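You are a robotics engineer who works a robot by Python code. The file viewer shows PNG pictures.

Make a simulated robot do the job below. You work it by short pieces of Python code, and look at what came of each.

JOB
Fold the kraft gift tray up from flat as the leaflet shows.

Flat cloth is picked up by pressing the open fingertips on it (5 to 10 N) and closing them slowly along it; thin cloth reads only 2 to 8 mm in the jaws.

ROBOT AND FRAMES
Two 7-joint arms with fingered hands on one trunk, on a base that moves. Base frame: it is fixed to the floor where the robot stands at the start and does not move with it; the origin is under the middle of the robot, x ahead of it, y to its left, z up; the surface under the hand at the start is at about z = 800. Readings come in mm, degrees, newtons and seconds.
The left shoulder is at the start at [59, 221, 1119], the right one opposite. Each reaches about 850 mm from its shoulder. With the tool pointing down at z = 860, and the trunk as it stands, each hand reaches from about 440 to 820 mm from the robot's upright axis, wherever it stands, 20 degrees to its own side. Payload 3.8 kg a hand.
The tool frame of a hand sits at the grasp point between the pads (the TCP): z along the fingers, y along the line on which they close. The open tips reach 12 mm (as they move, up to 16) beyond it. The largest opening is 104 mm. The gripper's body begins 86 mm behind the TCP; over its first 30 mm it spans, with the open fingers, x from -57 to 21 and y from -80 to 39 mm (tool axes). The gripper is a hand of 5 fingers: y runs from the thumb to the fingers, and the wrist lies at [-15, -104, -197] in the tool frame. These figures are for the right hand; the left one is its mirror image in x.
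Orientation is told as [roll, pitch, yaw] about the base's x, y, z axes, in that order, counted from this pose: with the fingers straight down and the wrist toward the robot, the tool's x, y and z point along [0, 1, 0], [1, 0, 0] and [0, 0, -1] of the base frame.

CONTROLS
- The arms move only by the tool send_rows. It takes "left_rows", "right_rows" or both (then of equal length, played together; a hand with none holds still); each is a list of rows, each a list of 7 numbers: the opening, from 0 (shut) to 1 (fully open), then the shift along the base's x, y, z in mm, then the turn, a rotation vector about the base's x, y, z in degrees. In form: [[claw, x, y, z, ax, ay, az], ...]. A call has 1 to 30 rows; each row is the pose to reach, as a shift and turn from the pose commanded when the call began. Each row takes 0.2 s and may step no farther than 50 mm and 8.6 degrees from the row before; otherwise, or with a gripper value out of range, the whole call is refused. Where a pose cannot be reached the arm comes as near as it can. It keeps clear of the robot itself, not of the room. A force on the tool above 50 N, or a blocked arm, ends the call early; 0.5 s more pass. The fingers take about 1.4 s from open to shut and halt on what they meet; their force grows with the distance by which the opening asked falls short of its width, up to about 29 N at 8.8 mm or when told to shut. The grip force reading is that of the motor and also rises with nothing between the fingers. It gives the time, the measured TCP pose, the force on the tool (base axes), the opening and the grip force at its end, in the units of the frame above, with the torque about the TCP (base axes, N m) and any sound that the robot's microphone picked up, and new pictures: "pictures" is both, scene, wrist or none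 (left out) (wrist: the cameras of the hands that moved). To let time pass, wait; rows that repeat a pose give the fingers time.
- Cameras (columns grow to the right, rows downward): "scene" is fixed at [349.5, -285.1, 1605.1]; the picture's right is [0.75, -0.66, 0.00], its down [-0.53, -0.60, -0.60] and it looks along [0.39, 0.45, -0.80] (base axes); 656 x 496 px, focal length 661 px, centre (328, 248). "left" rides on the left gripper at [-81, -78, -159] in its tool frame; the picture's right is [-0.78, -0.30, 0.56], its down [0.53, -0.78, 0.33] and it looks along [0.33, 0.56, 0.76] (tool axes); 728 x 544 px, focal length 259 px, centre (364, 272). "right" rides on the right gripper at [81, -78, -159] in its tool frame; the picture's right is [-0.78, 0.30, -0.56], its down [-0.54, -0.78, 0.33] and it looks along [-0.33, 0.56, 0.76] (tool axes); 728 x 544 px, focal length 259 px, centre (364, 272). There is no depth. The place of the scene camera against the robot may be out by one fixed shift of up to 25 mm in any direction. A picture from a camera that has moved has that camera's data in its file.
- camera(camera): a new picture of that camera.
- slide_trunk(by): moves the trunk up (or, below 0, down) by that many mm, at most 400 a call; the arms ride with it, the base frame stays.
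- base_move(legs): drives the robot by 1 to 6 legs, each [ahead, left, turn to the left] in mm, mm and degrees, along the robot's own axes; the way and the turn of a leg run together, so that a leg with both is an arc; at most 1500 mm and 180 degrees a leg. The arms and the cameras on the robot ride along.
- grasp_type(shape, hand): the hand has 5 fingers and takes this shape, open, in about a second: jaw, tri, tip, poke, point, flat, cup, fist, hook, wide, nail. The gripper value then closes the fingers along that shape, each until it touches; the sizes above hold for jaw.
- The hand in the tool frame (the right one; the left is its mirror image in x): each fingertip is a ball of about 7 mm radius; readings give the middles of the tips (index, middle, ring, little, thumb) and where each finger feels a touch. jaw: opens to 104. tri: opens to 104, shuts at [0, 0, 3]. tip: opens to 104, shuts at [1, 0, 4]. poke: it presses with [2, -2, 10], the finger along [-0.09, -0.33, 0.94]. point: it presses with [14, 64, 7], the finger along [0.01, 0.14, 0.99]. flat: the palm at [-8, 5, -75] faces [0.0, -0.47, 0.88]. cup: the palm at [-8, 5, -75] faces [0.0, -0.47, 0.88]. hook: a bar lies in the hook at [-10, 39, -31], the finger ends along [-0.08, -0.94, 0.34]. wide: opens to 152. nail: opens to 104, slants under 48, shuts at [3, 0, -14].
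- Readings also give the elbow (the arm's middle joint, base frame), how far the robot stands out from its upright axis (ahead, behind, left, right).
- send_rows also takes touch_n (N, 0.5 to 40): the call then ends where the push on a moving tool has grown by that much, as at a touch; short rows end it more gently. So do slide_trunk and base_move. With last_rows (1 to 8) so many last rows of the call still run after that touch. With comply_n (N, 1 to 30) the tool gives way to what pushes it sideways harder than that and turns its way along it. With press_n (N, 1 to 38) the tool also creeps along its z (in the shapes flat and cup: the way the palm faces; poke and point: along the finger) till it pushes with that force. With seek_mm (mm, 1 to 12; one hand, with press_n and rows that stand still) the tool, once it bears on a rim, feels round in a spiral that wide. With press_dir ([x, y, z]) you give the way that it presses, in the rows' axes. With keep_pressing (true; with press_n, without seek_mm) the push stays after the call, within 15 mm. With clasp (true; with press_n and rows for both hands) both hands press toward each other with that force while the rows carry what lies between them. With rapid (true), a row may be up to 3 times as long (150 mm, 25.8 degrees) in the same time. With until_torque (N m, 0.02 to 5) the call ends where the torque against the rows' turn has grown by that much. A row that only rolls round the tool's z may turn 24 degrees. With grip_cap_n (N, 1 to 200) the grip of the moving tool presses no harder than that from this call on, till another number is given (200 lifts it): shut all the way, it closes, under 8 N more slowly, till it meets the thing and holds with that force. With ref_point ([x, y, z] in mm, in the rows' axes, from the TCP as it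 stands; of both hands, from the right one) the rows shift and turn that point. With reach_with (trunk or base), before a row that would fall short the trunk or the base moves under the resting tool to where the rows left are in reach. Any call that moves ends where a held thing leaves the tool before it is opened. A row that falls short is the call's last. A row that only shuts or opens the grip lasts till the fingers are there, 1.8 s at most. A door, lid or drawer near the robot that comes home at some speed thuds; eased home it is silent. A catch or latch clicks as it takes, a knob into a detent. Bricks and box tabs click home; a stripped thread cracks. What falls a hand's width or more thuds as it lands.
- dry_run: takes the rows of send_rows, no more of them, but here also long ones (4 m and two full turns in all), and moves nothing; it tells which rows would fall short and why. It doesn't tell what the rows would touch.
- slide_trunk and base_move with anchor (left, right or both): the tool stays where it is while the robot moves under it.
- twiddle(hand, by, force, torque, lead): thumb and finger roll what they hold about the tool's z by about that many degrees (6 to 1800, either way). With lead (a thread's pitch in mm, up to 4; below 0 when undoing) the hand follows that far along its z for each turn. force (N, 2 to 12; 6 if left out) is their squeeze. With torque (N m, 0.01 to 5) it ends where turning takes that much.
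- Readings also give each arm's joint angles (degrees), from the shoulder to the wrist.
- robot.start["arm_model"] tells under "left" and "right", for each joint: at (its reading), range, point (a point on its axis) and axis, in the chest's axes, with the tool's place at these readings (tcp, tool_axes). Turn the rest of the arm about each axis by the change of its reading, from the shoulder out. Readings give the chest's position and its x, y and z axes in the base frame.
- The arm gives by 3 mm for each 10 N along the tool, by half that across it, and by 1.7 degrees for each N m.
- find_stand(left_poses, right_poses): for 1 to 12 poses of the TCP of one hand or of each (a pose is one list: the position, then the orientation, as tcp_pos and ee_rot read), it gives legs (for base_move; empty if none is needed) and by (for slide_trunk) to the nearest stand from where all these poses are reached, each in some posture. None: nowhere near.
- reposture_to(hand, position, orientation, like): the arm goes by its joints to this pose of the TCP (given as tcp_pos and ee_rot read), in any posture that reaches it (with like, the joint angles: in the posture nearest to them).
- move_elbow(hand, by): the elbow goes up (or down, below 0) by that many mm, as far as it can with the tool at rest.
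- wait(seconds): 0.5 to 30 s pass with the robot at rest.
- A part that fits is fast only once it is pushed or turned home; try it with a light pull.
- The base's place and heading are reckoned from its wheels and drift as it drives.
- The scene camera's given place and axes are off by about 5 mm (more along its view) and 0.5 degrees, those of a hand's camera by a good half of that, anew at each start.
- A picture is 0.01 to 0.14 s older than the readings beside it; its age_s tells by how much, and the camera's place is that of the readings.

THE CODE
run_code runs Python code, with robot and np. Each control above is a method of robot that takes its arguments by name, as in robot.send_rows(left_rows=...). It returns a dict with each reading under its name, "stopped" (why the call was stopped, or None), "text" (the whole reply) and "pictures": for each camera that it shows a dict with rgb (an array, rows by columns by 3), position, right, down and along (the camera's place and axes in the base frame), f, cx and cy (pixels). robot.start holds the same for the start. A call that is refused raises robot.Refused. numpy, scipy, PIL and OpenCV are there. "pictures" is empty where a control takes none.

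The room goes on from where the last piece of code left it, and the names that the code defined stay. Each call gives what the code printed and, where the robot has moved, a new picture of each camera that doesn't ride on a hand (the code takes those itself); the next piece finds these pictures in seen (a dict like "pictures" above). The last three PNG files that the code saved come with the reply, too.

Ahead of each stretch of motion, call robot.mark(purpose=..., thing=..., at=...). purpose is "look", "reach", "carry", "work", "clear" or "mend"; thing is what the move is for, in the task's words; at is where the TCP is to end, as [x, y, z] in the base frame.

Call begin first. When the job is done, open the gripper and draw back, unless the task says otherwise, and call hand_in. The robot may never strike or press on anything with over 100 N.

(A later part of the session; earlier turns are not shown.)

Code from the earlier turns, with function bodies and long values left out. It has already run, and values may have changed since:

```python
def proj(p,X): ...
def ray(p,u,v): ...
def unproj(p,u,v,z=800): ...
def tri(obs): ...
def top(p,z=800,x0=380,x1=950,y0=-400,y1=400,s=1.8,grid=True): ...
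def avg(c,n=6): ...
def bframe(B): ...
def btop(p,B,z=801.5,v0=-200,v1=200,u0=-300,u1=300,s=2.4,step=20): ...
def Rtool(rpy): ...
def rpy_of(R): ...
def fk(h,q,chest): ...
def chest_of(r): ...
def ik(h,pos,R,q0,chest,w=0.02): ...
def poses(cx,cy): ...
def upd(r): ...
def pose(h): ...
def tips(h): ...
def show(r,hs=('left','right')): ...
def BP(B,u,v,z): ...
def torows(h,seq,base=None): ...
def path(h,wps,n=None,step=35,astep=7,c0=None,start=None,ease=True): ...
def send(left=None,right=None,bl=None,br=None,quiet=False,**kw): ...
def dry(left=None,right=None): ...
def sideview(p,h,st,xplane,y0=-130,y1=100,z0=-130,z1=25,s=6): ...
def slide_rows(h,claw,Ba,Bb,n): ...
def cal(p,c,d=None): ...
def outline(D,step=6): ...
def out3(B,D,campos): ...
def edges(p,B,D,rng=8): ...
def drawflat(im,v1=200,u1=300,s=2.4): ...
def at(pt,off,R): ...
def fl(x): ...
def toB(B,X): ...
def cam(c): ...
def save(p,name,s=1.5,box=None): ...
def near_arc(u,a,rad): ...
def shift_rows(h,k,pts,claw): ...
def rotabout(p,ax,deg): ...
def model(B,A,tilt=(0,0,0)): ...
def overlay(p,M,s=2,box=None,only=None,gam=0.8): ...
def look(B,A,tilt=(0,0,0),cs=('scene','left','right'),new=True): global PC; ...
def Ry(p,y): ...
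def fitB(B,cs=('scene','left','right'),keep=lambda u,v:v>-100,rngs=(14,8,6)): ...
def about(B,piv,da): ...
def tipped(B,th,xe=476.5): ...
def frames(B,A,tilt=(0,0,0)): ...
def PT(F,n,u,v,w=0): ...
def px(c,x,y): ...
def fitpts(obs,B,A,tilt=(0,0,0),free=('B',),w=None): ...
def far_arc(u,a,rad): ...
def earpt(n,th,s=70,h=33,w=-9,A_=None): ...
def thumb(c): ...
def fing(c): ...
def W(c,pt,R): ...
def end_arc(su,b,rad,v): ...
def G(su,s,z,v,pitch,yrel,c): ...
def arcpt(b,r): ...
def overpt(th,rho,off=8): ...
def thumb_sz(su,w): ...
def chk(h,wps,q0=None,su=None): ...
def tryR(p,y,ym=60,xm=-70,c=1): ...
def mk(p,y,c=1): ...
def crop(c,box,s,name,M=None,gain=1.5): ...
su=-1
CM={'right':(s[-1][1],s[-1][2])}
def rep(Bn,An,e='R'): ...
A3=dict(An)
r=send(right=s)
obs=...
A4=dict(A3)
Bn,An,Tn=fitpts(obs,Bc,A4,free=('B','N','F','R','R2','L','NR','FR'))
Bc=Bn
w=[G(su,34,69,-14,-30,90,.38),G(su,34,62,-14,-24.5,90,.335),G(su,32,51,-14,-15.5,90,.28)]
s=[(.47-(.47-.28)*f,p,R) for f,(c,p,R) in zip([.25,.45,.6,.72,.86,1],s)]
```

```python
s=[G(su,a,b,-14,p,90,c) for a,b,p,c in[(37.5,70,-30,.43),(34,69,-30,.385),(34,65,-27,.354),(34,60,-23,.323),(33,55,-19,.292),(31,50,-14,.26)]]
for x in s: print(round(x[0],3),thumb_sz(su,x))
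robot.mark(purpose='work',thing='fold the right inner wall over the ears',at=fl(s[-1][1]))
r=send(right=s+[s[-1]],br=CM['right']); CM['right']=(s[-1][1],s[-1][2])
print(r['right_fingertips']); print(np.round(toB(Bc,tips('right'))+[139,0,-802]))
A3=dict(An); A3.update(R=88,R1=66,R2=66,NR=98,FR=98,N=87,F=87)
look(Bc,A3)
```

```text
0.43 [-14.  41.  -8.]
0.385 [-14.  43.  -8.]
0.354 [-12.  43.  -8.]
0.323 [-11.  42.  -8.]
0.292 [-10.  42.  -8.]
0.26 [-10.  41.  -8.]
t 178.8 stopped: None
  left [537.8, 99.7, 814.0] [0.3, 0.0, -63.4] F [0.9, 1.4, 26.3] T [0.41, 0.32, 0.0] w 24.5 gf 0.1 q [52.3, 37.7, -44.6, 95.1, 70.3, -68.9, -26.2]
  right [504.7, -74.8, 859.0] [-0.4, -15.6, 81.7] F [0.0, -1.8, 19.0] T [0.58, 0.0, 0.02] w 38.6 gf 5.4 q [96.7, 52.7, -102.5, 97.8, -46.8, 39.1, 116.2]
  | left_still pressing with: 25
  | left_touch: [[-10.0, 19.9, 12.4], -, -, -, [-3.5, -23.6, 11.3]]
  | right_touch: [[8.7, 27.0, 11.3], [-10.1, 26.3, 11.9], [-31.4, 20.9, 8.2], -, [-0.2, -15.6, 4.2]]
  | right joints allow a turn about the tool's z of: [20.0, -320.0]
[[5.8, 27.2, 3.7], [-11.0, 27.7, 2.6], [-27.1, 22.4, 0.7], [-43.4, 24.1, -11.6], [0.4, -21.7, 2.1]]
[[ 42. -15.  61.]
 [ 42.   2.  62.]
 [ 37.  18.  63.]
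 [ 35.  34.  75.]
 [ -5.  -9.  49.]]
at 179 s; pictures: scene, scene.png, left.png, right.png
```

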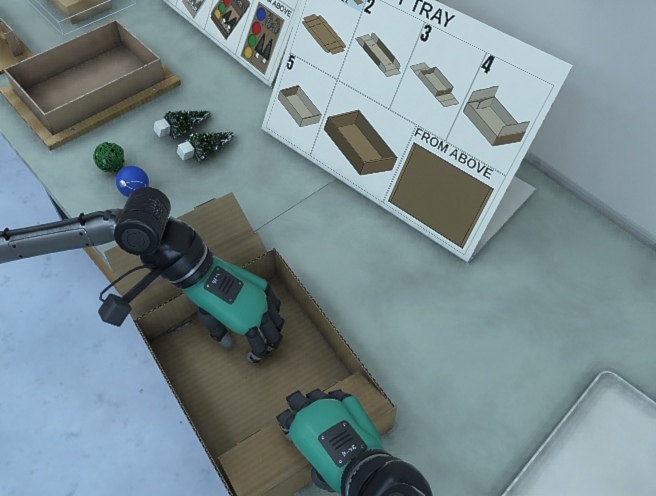

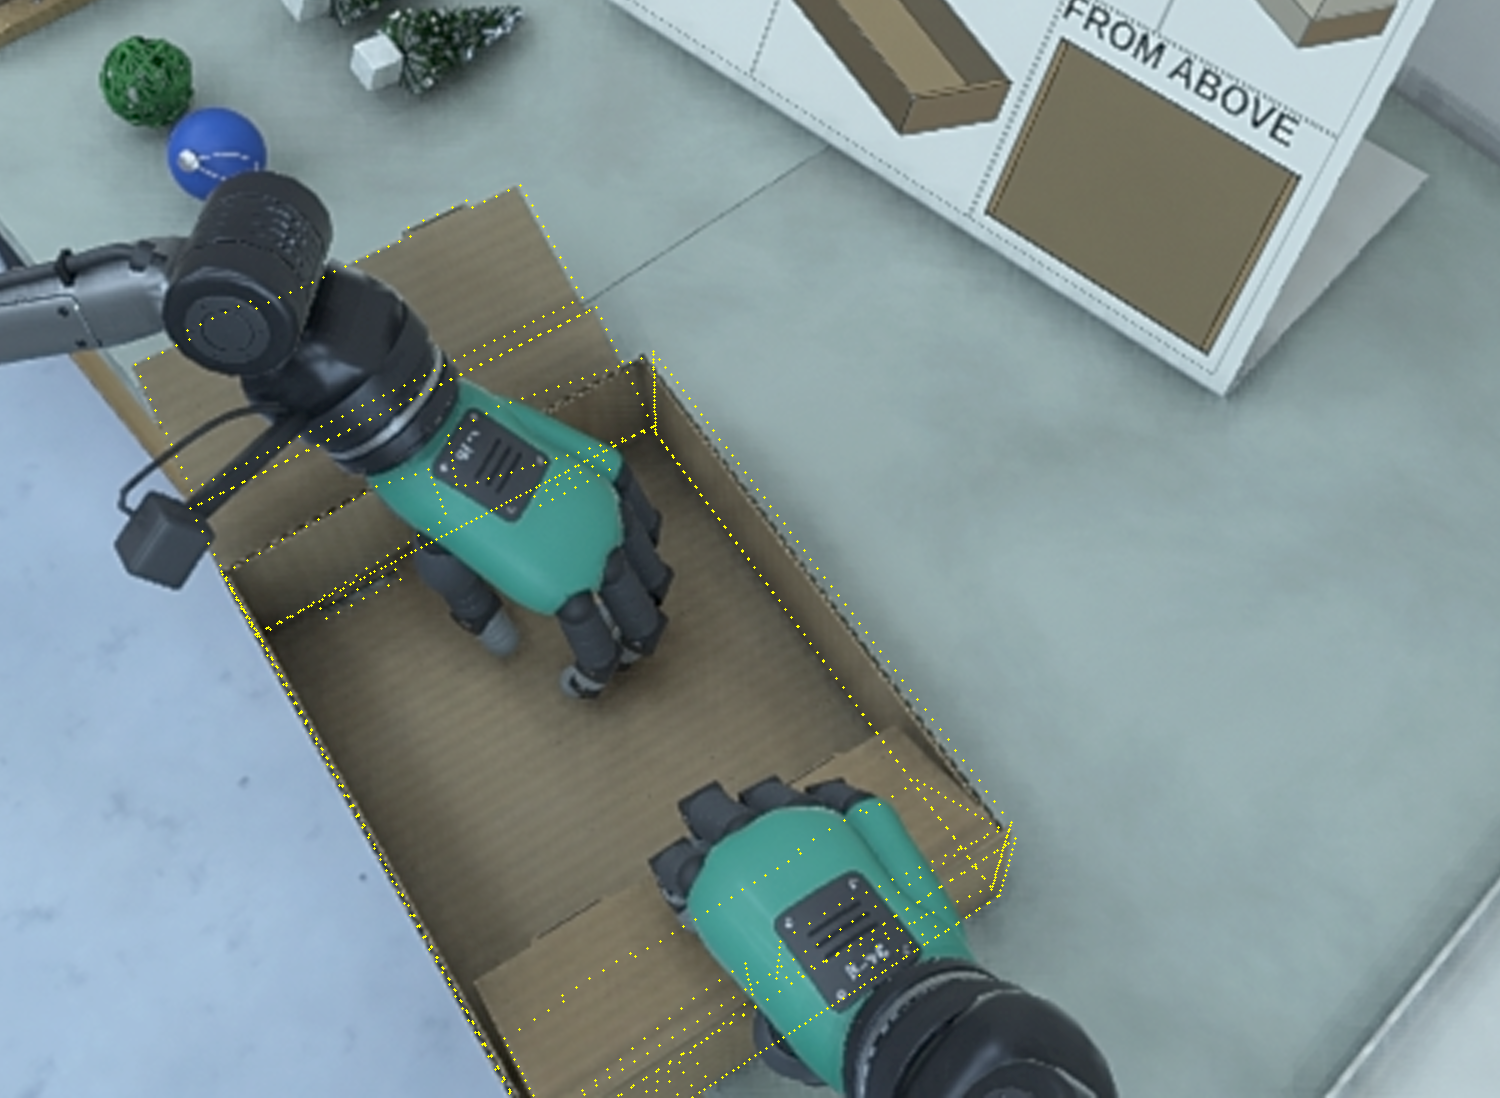

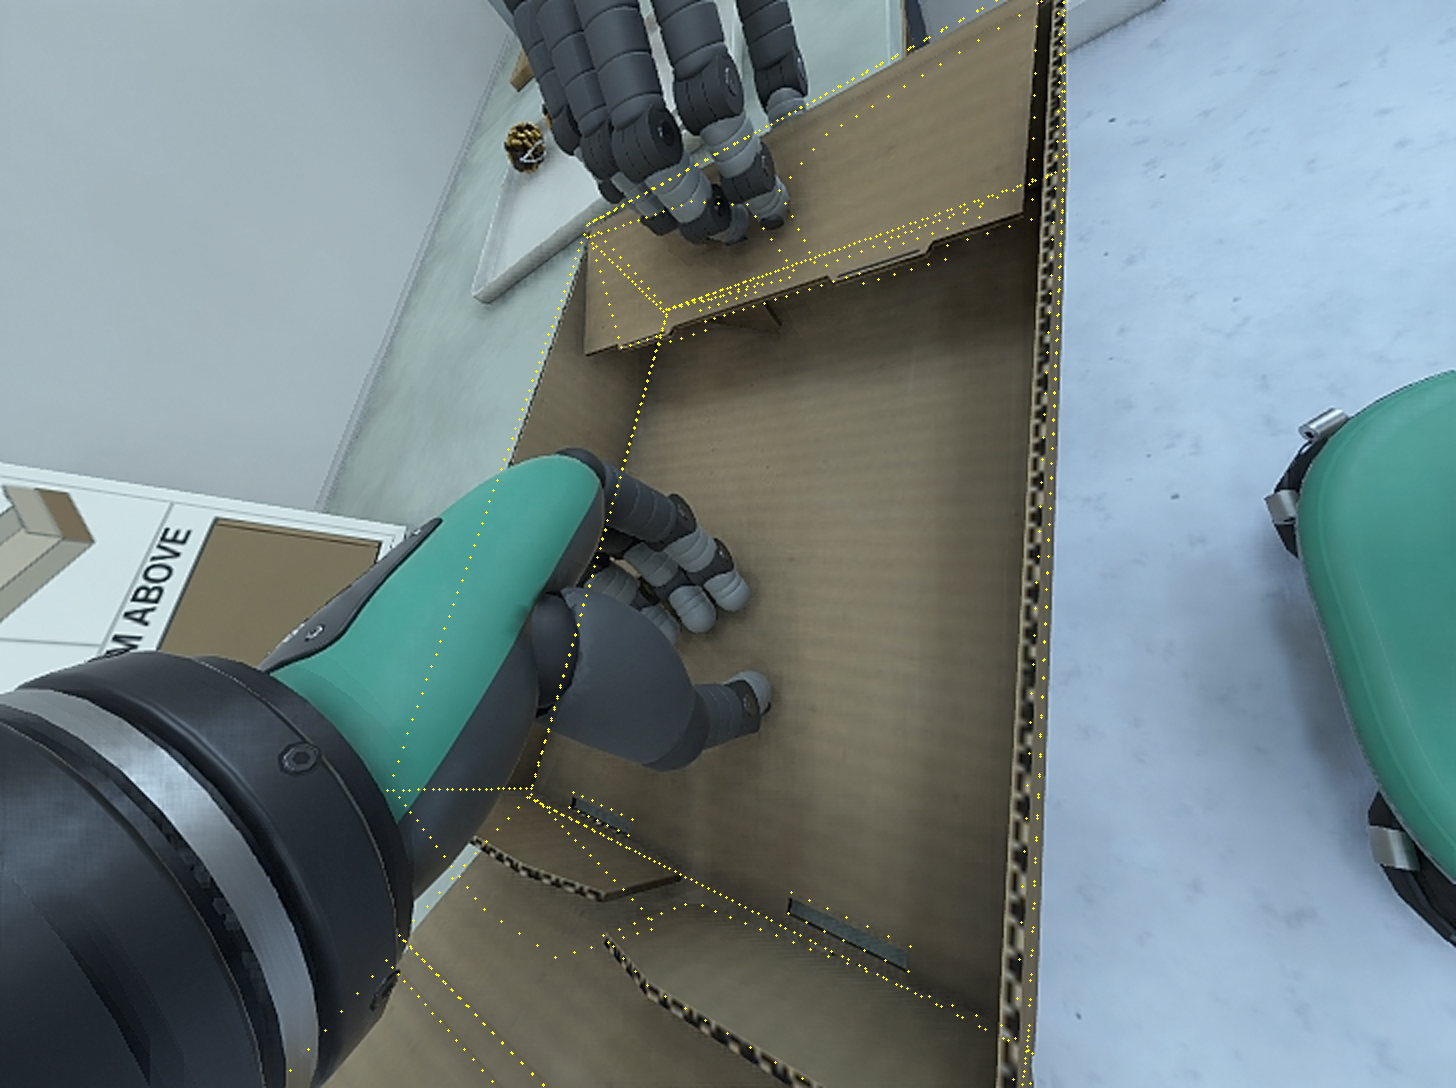

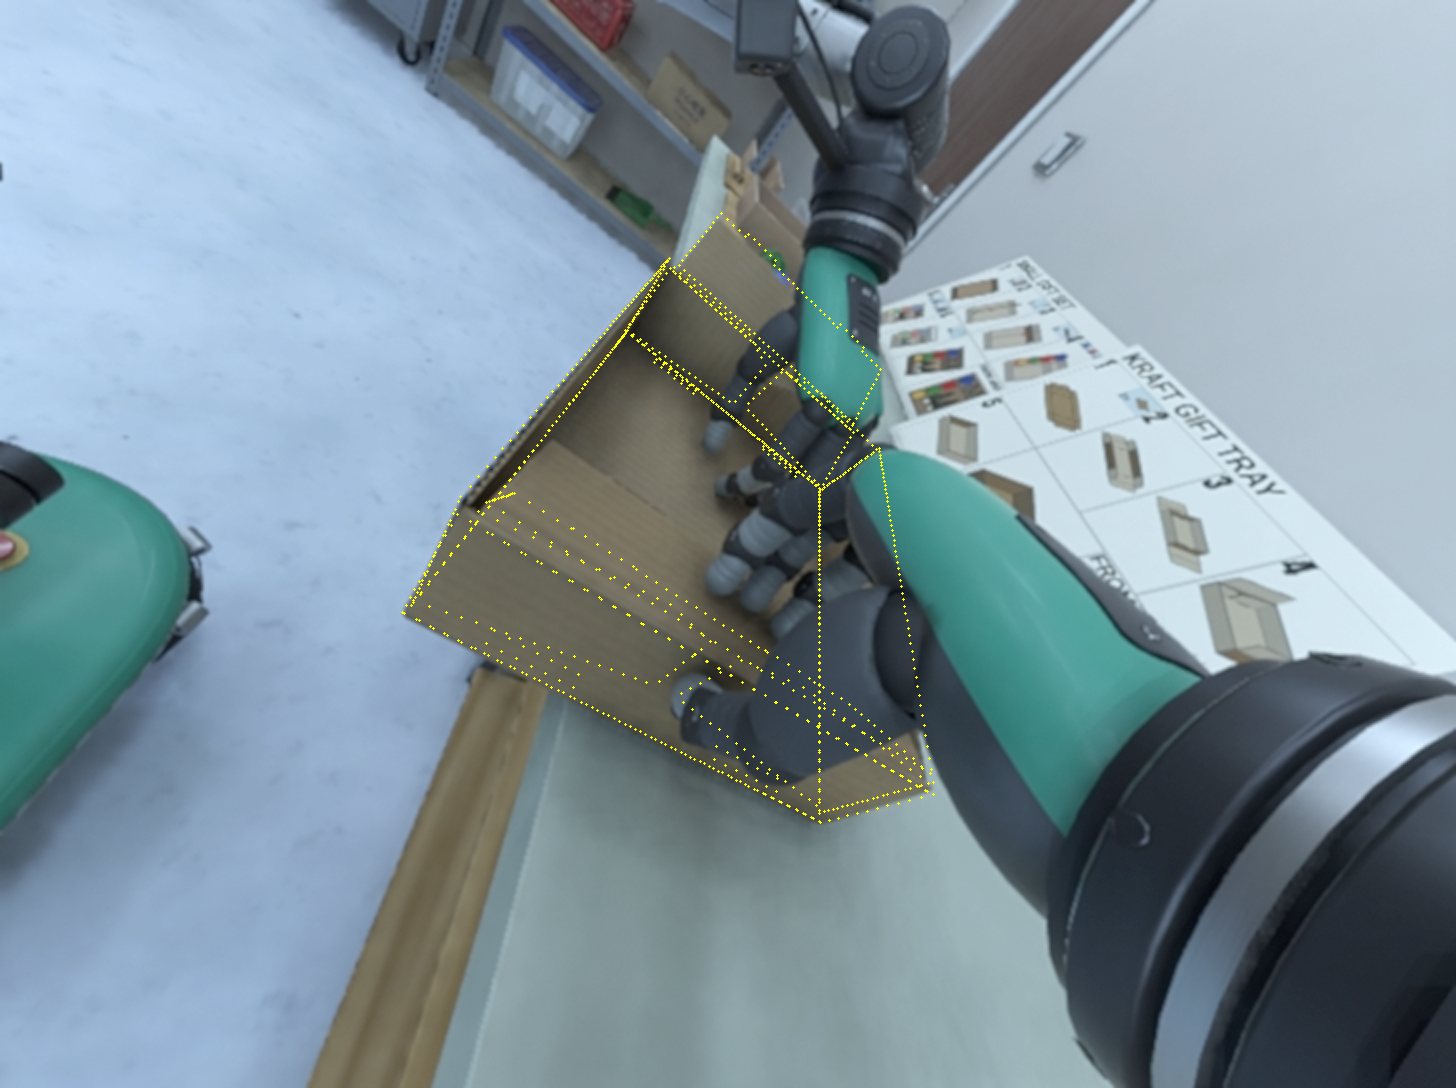

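```python
obs=[('scene','F',135,164.2,644,356),('scene','N',135,-164.2,223,570),('scene','R2',-269,95.4,899,725),('scene','R2',-269,-95.4,474,981),('scene','F',-135,164.2,1000,826),
('left','R2',-269,95.4,585,354),('left','R2',-269,-95.4,1022,214),('left','FR',-230,106,780,324),
('right','N',-135,-164.2,464,499),('right','N',135,-164.2,669,262),('right','R',-139,-102.5,403,613),('right','R',-202,-102.5,461,511),('right','R',-139,102.5,821,822),('right','R2',-269,-95.4,553,441),
('left','floor',132,-36,790,905),('left','floor',132,-73,906,963),('scene','L2',269,95.4,518,186)]
A4=dict(A3); A4.update(R1=55,R2=55,NR=112,FR=112)
Bn,An,Tn=fitpts(obs,Bc,A4,free=('B','N','F','R','R2','L','FR'))
rep(Bn,An)
crop('left',(220,0,600,200),4,'b.png',gain=2.5)
crop('left',(220,0,600,200),4,'c.png',model(Bn,An),gain=1.5)
crop('right',(190,190,480,420),5,'a.png')
```

```text
B [531.9  46.7  -8.2] A {'N': 87.8, 'F': 91.4, 'FR': 111.4, 'NR': 112.0, 'FL': 79.0, 'NL': 86.0, 'L': 37.5, 'R': 94.2, 'R1': 55.0, 'R2': 50.4} tilt [0 0 0] rms 0.72 max 3.1
NR [[4.0, -104.0, 61.0], [31.0, -36.0, 58.0], [40.0, -13.0, 48.0], [40.0, -14.0, 8.0]]
FR [[4.0, 100.0, 61.0], [31.0, 32.0, 54.0], [39.0, 10.0, 43.0], [39.0, 13.0, 2.0]]
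h1 [5.0, 0.0, 63.0] h2,tip [[11.0, -0.0, 66.0], [67.0, -0.0, 46.0]] theta 109.5
at 179 s; pictures: b.png, c.png, a.png
```

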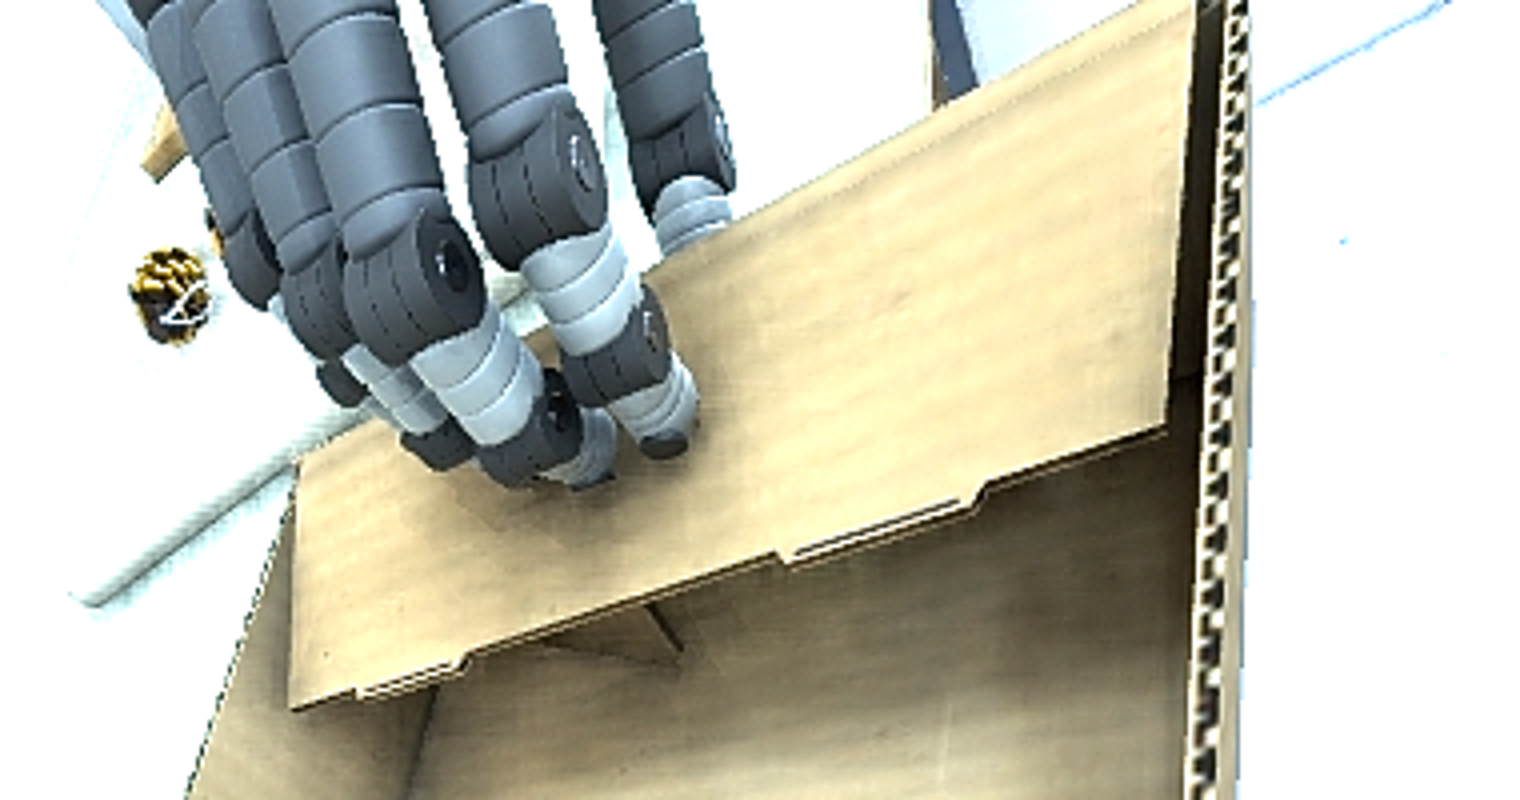

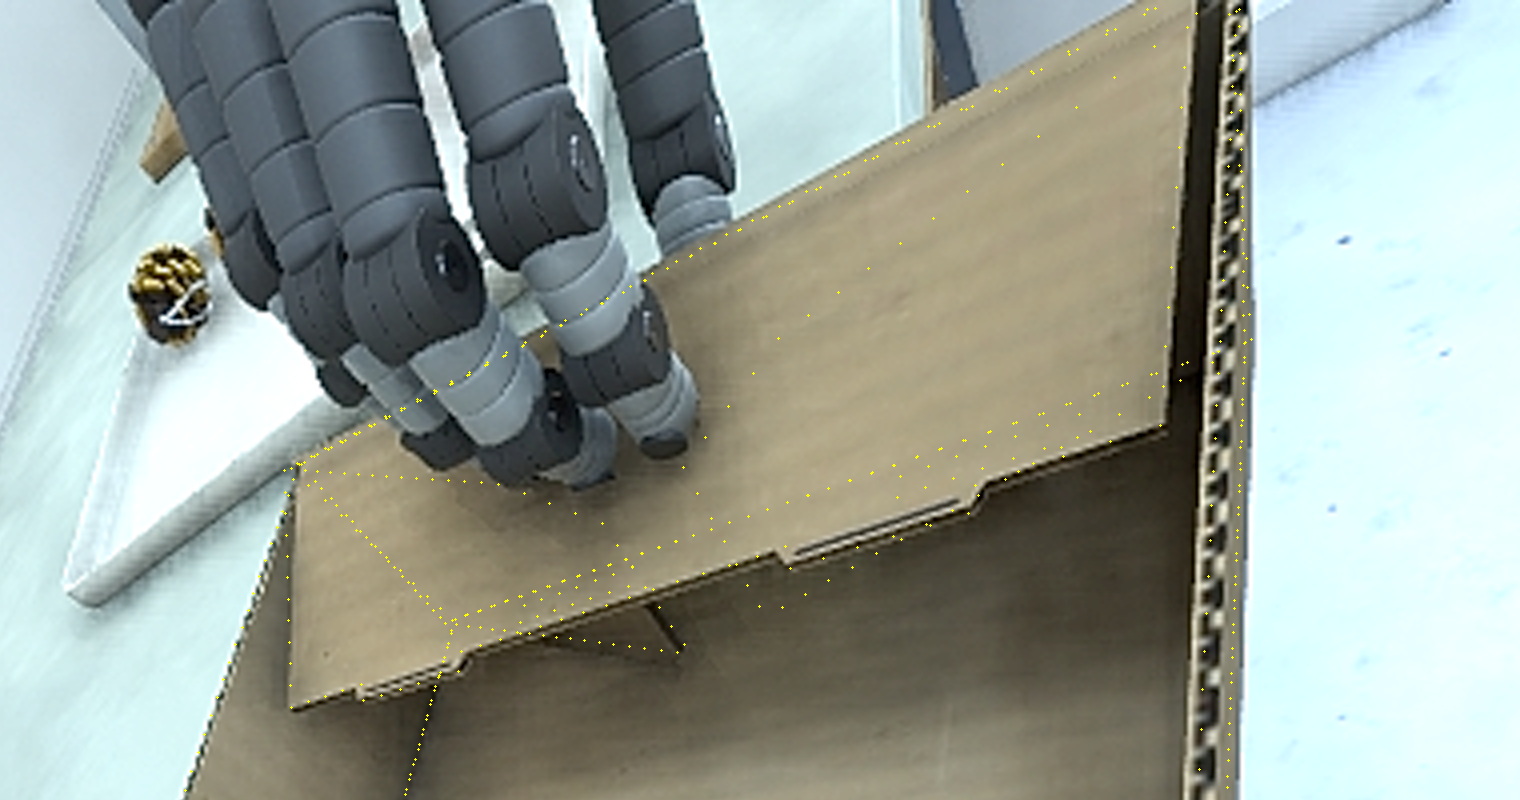

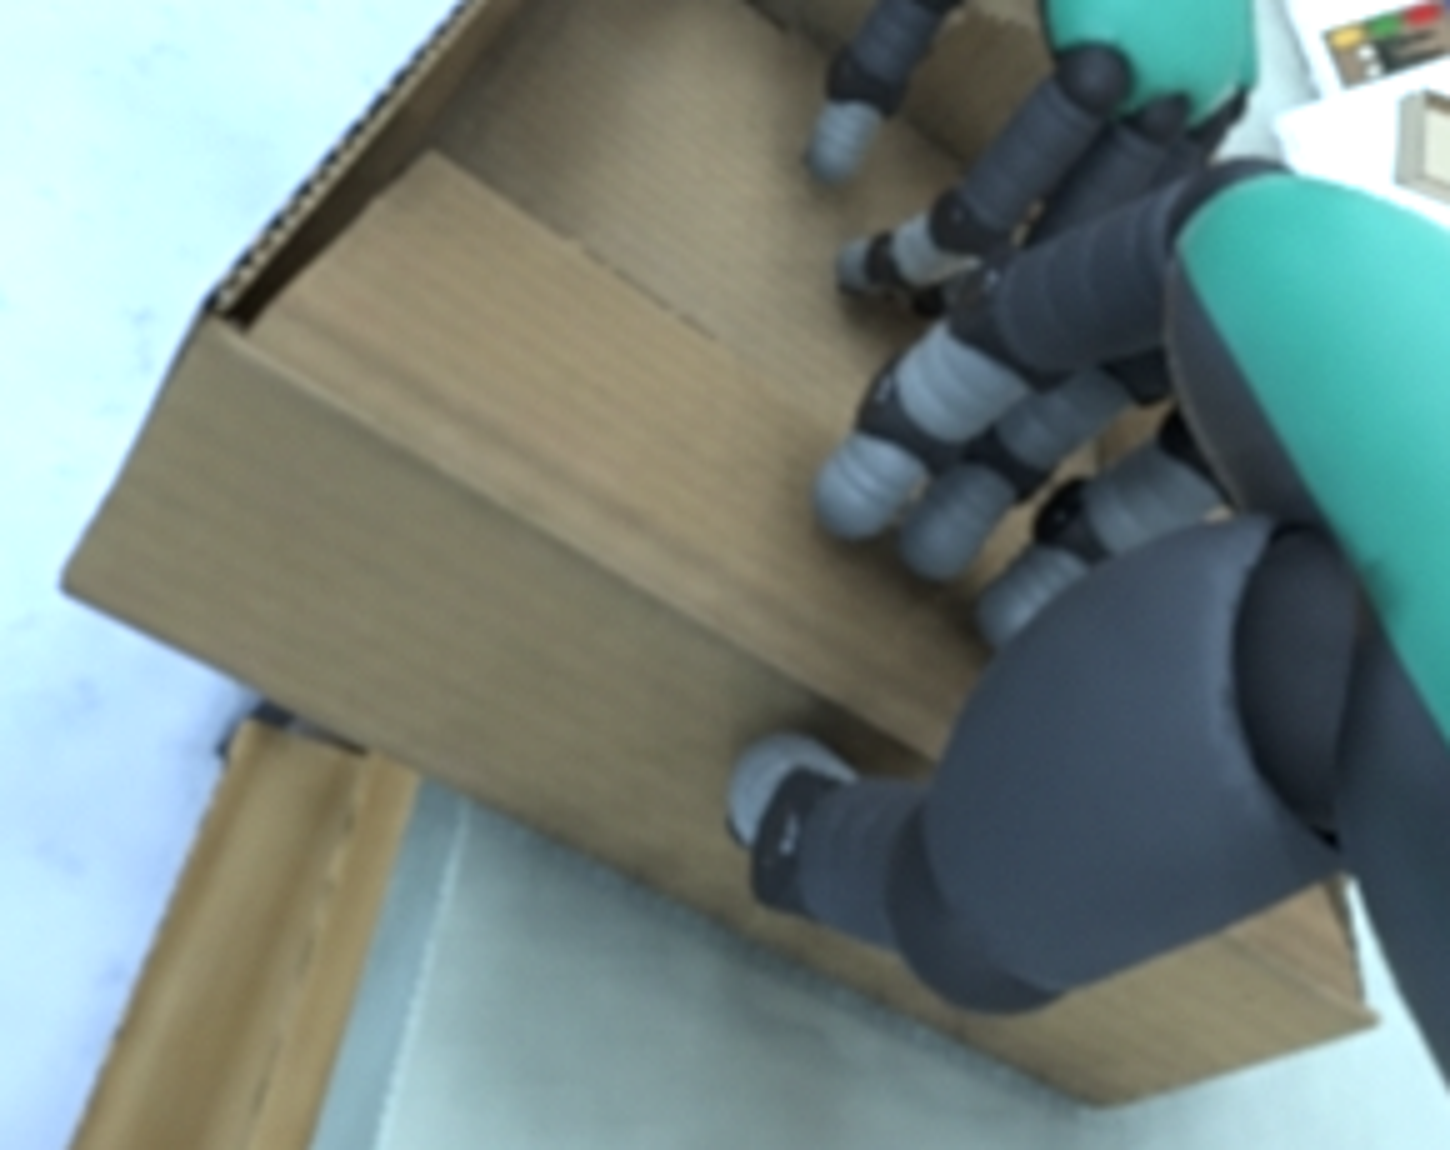

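```python
Bc=Bn
s=[G(su,a,b,-14,p,90,c) for a,b,p,c in[(29,56,-14,.26),(25,58,-14,.26),(21,57,-14,.26),(20,54,-13,.26)]]
for x in s: print(round(x[0],3),thumb_sz(su,x))
robot.mark(purpose='mend',thing='free the far right ear under the inner wall',at=fl(s[-1][1]))
r=send(right=s,br=CM['right']); CM['right']=(s[-1][1],s[-1][2])
print(r['right_fingertips']); print(np.round(toB(Bc,tips('right'))+[139,0,-802]))
A3=dict(An); A3.update(R=80,R1=62,R2=62,NR=92,FR=92,N=87,F=87)
look(Bc,A3,cs=('left','right'))
crop('left',(220,0,600,200),4,'b.png',gain=2.5)
```

```text
0.26 [-12.  47.  -8.]
0.26 [-16.  49.  -8.]
0.26 [-20.  48.  -8.]
0.26 [-21.  46.  -8.]
t 180.2 stopped: None
  left [537.9, 102.8, 815.3] [0.3, 0.1, -63.5] F [0.6, 1.9, 24.3] T [0.26, 0.26, -0.03] w 21.9 gf 0.0 q [52.4, 37.7, -44.6, 95.2, 70.3, -69.1, -26.1]
  right [503.7, -84.0, 861.2] [-0.3, -14.0, 82.0] F [0.2, 6.4, 11.8] T [0.54, -0.07, -0.02] w 34.4 gf 10.7 q [98.0, 53.5, -103.2, 98.3, -47.8, 40.4, 117.2]
  | left_still pressing with: 25
  | left_touch: [[-8.8, 18.9, 12.5], -, -, -, [-3.8, -23.5, 11.6]]
  | right_touch: [[8.5, 28.6, 11.7], [-10.4, 29.5, 12.0], [-30.9, 20.1, 8.2], -, [1.2, -10.6, 3.4]]
  | right joints allow a turn about the tool's z of: [20.0, -320.0]
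[[6.3, 27.9, 4.8], [-11.2, 29.9, 3.9], [-28.1, 21.3, 0.4], [-43.0, 21.9, -12.4], [0.7, -17.1, 2.8]]
[[ 34. -16.  61.]
 [ 36.   2.  63.]
 [ 26.  19.  64.]
 [ 24.  34.  77.]
 [-10. -10.  52.]]
at 180 s; pictures: scene, left.png, right.png, b.png
```

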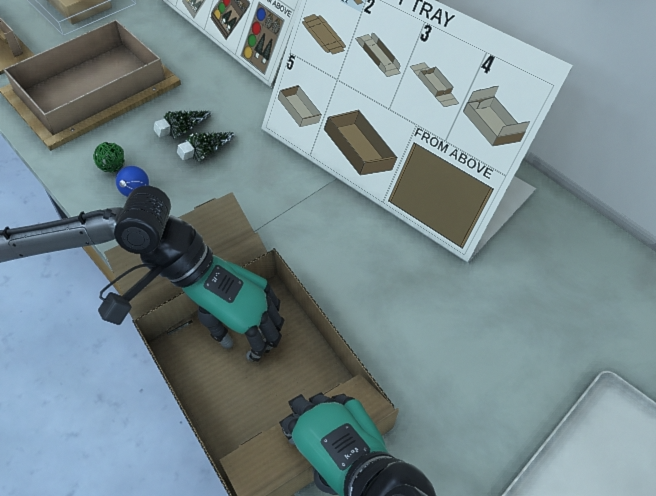

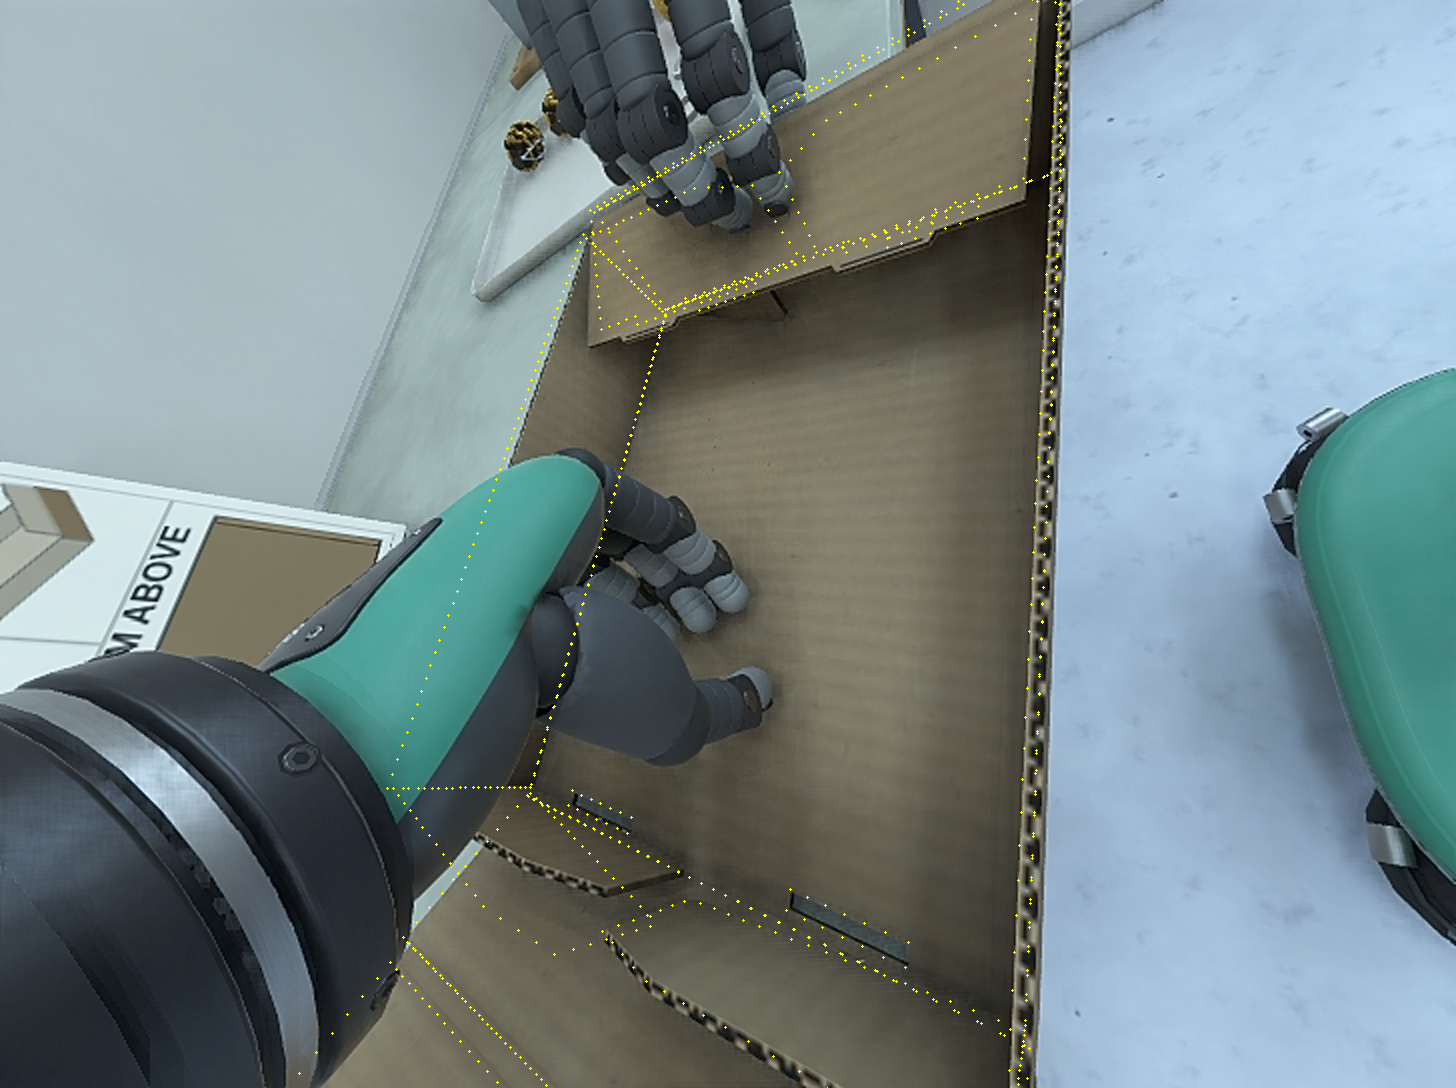

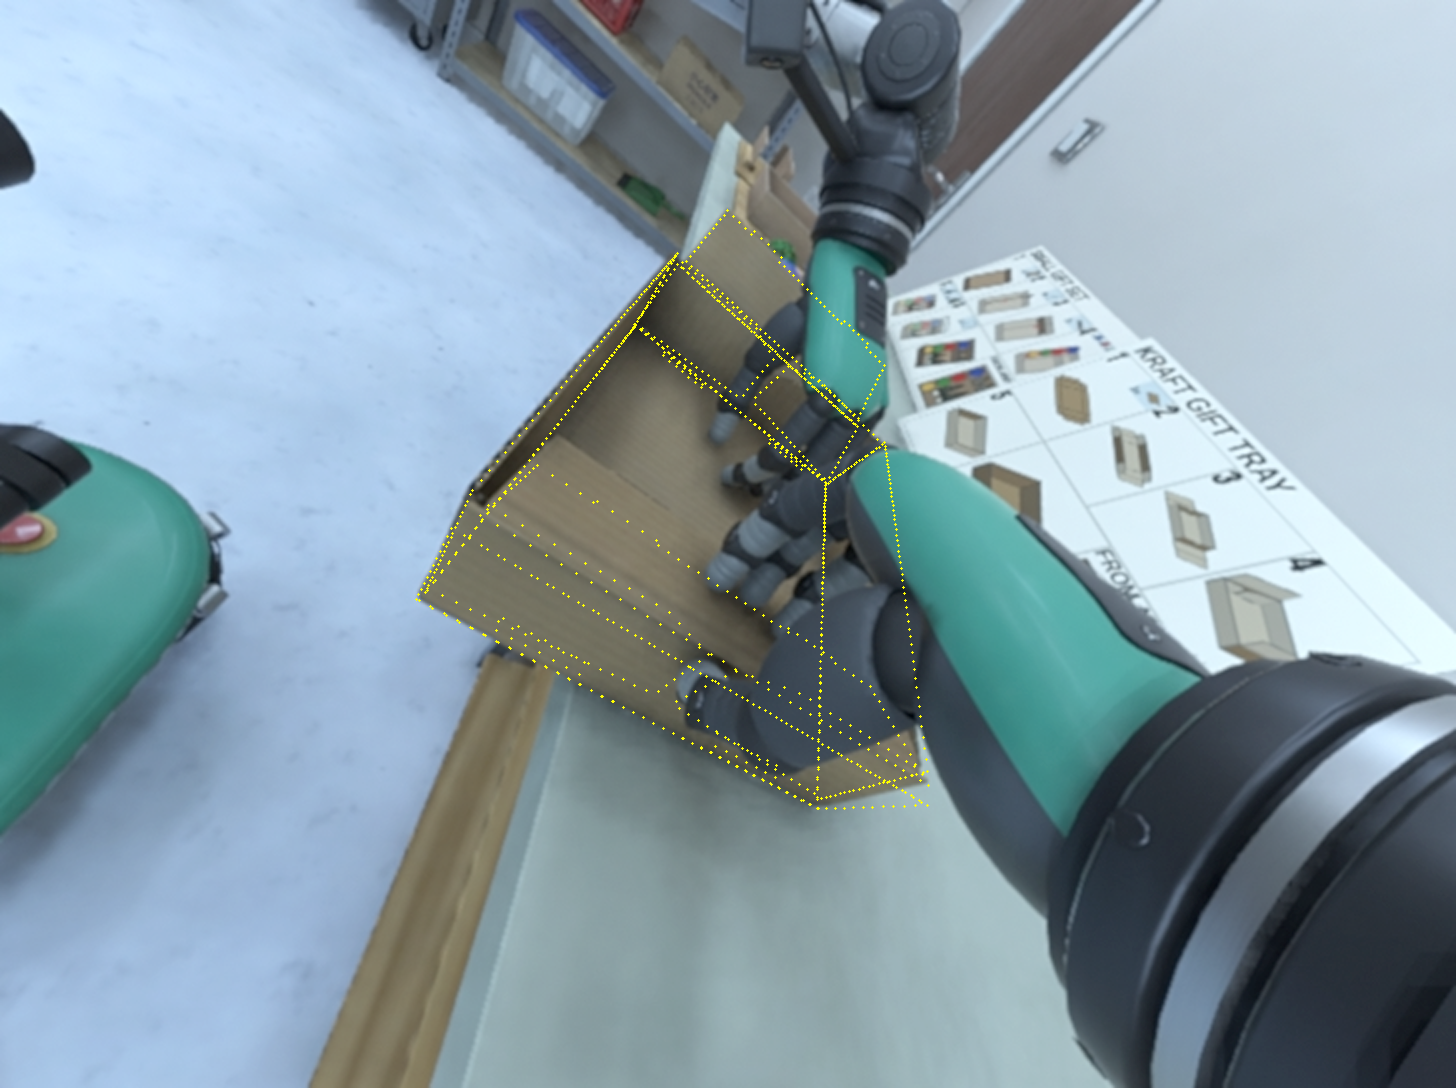

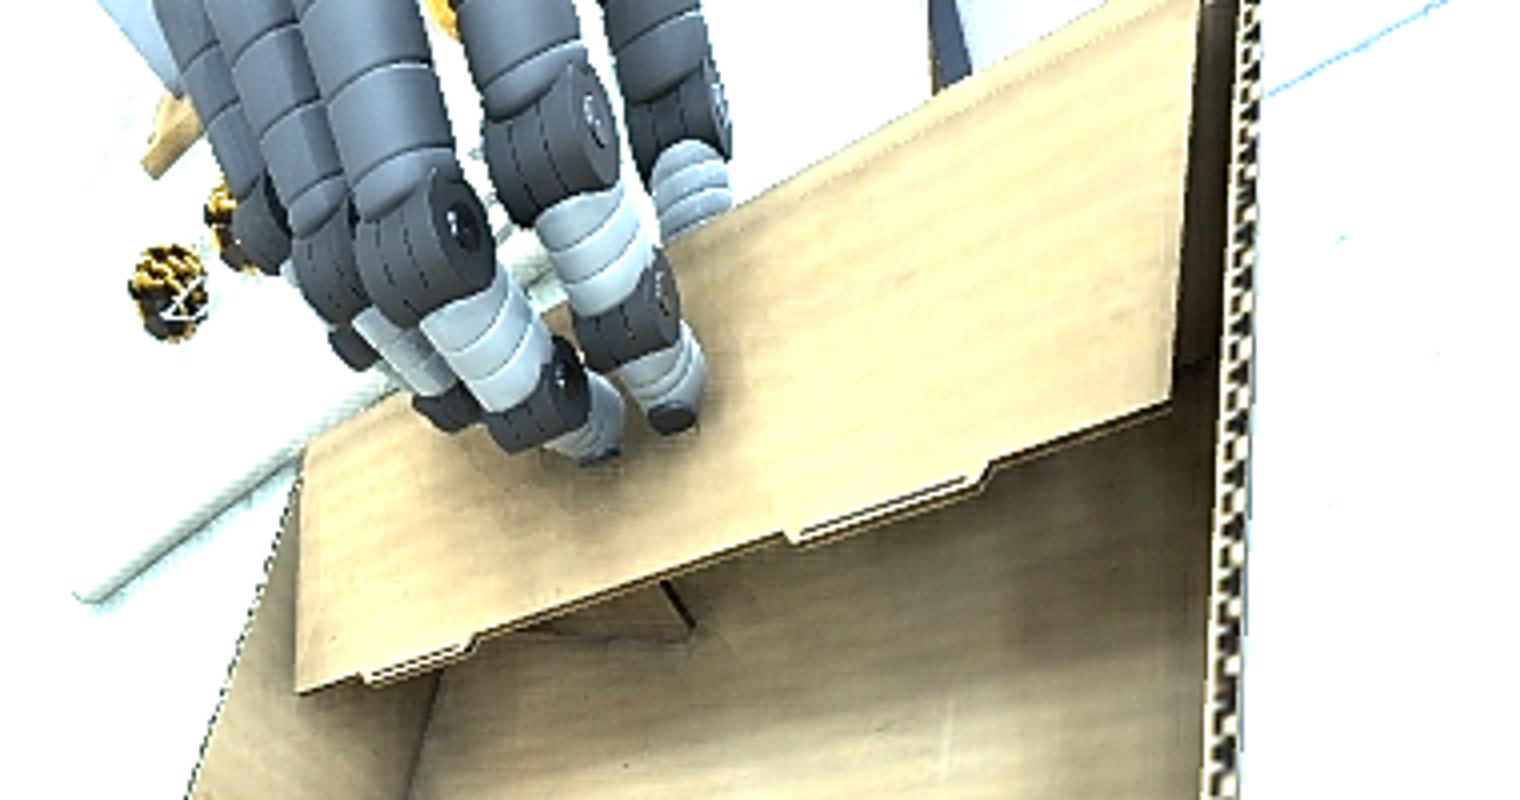

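```python
obs=[('scene','F',135,164.2,(273-60)*3+4,(250-130)*3-3),
('left','R2',-269,95.4,589,346),('left','R2',-269,-95.4,1025,201),('left','FR',-230,106,787,313),('left','F',(-135,164.2),(135,164.2),540,374),
('right','N',-135,-164.2,472,491),('right','N',135,-164.2,676,256),('right','R',-139,-102.5,418,600),('right','R',-202,-102.5,466,507),('right','R',-139,102.5,818,807),('right','R2',-269,-95.4,561,435),('right','R',-202,102.5,927,782),
('left','floor',132,-36,792,900),('left','floor',132,-73,908,957)]
A4=dict(A3); A4.update(R=88,R1=57,R2=55,NR=100,FR=108)
Bn,An,Tn=fitpts(obs,Bc,A4,free=('B','N','F','R','R2','FR'))
rep(Bn,An)
crop('left',(220,0,600,200),4,'c.png',model(Bn,An),gain=1.8)
```

```text
B [531.4  46.6  -8.2] A {'N': 87.7, 'F': 91.9, 'FR': 107.6, 'NR': 100.0, 'FL': 79.0, 'NL': 86.0, 'L': 37.5, 'R': 90.3, 'R1': 57.0, 'R2': 52.1} tilt [0 0 0] rms 0.85 max 1.9
NR [[4.0, -104.0, 61.0], [17.0, -32.0, 58.0], [21.0, -8.0, 49.0], [20.0, -8.0, 8.0]]
FR [[4.0, 99.0, 61.0], [26.0, 30.0, 53.0], [33.0, 7.0, 42.0], [33.0, 11.0, 1.0]]
h1 [0.0, 0.0, 63.0] h2,tip [[6.0, 0.0, 67.0], [63.0, 0.0, 47.0]] theta 109.4
at 180 s; pictures: c.png
```

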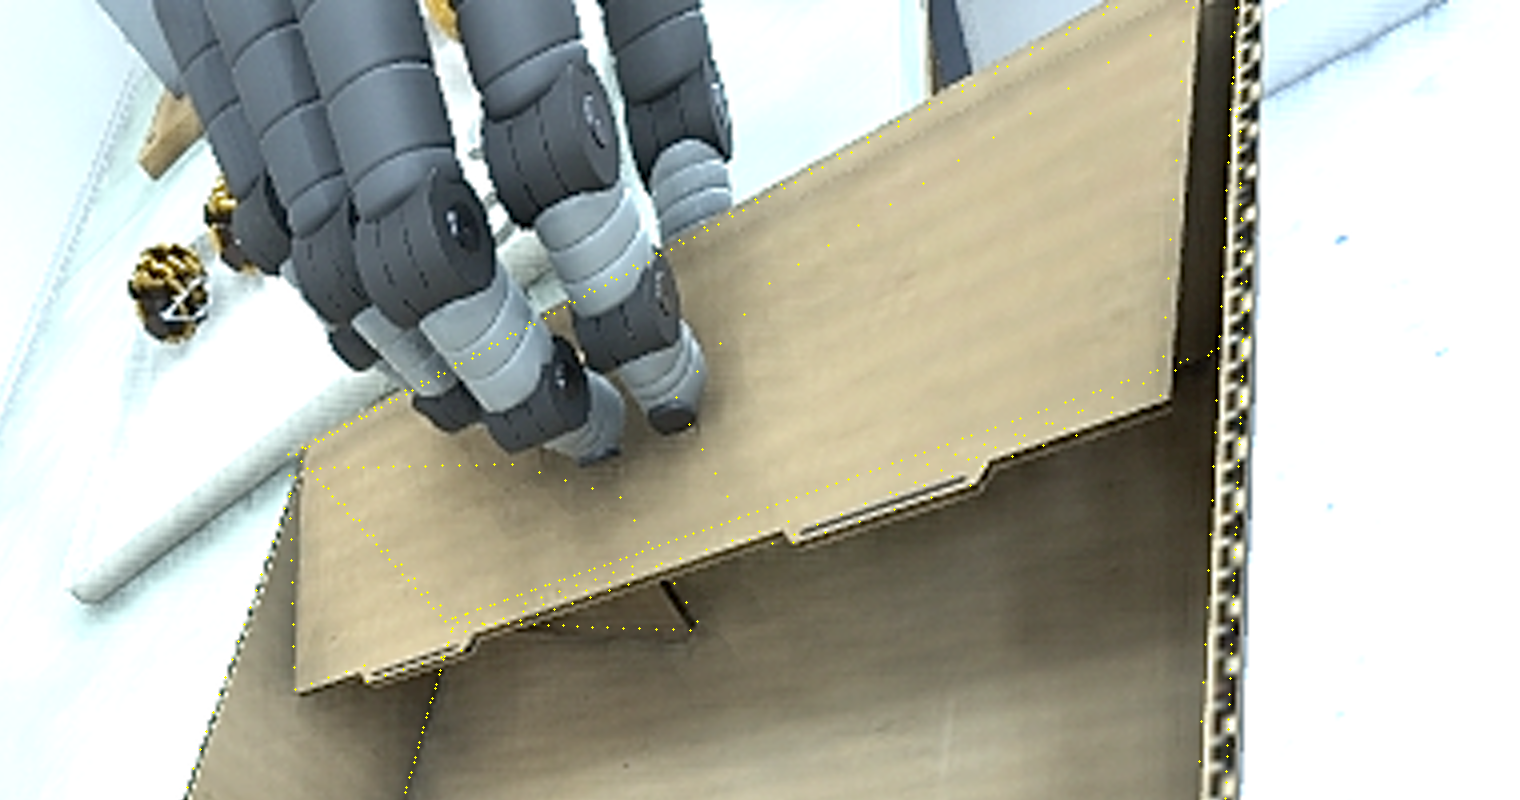

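```python
s=[G(su,a,b,-14,p,90,c) for a,b,p,c in[(19,61,-18,.26),(18,68,-24,.26),(19,75,-30,.26),(20,81,-35,.26)]]
for x in s: print(round(x[0],3),thumb_sz(su,x))
robot.mark(purpose='mend',thing='free the far right ear under the inner wall',at=fl(s[-1][1]))
r=send(right=s,br=CM['right']); CM['right']=(s[-1][1],s[-1][2])
print(r['right_fingertips']); print(np.round(toB(Bc,tips('right'))+[139,0,-802]))
A3=dict(An); A3.update(R=84,R1=43,R2=43,NR=92,FR=92,N=80,F=81)
look(Bc,A3,cs=('left','right'))
crop('left',(220,0,600,200),4,'b.png',gain=2.5)
```

```text
0.26 [-21.  49.  -8.]
0.26 [-20.  52.  -8.]
0.26 [-18.  55.  -8.]
0.26 [-15.  58.  -8.]
t 181.5 stopped: None
  left [538.2, 102.6, 815.4] [0.1, 0.1, -63.5] F [0.1, 2.7, 26.0] T [0.35, 0.31, 0.03] w 20.5 gf 0.1 q [52.4, 37.8, -44.5, 95.3, 70.3, -69.2, -26.0]
  right [503.5, -87.0, 872.7] [0.3, -34.8, 81.5] F [0.0, -0.3, 2.1] T [0.03, 0.03, 0.05] w 26.0 gf 4.5 q [78.9, 58.9, -87.2, 95.3, -24.1, 42.5, 89.2]
  | left_still pressing with: 25
  | left_touch: [[-9.2, 18.6, 11.7], -, -, -, [-4.3, -23.3, 11.9]]
  | right_touch: [[10.0, 19.0, 12.1], -, -, -, [1.2, -10.1, 5.6]]
  | right joints allow a turn about the tool's z of: [240.0, -360.0]
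[[5.8, 17.6, 4.0], [-10.9, 20.0, 3.0], [-26.8, 21.2, 0.2], [-42.8, 19.4, -11.9], [0.9, -16.0, 2.0]]
[[ 19. -15.  77.]
 [ 21.   2.  80.]
 [ 20.  18.  83.]
 [ 12.  34.  91.]
 [ -9. -10.  60.]]
at 182 s; pictures: scene, left.png, right.png, b.png
```

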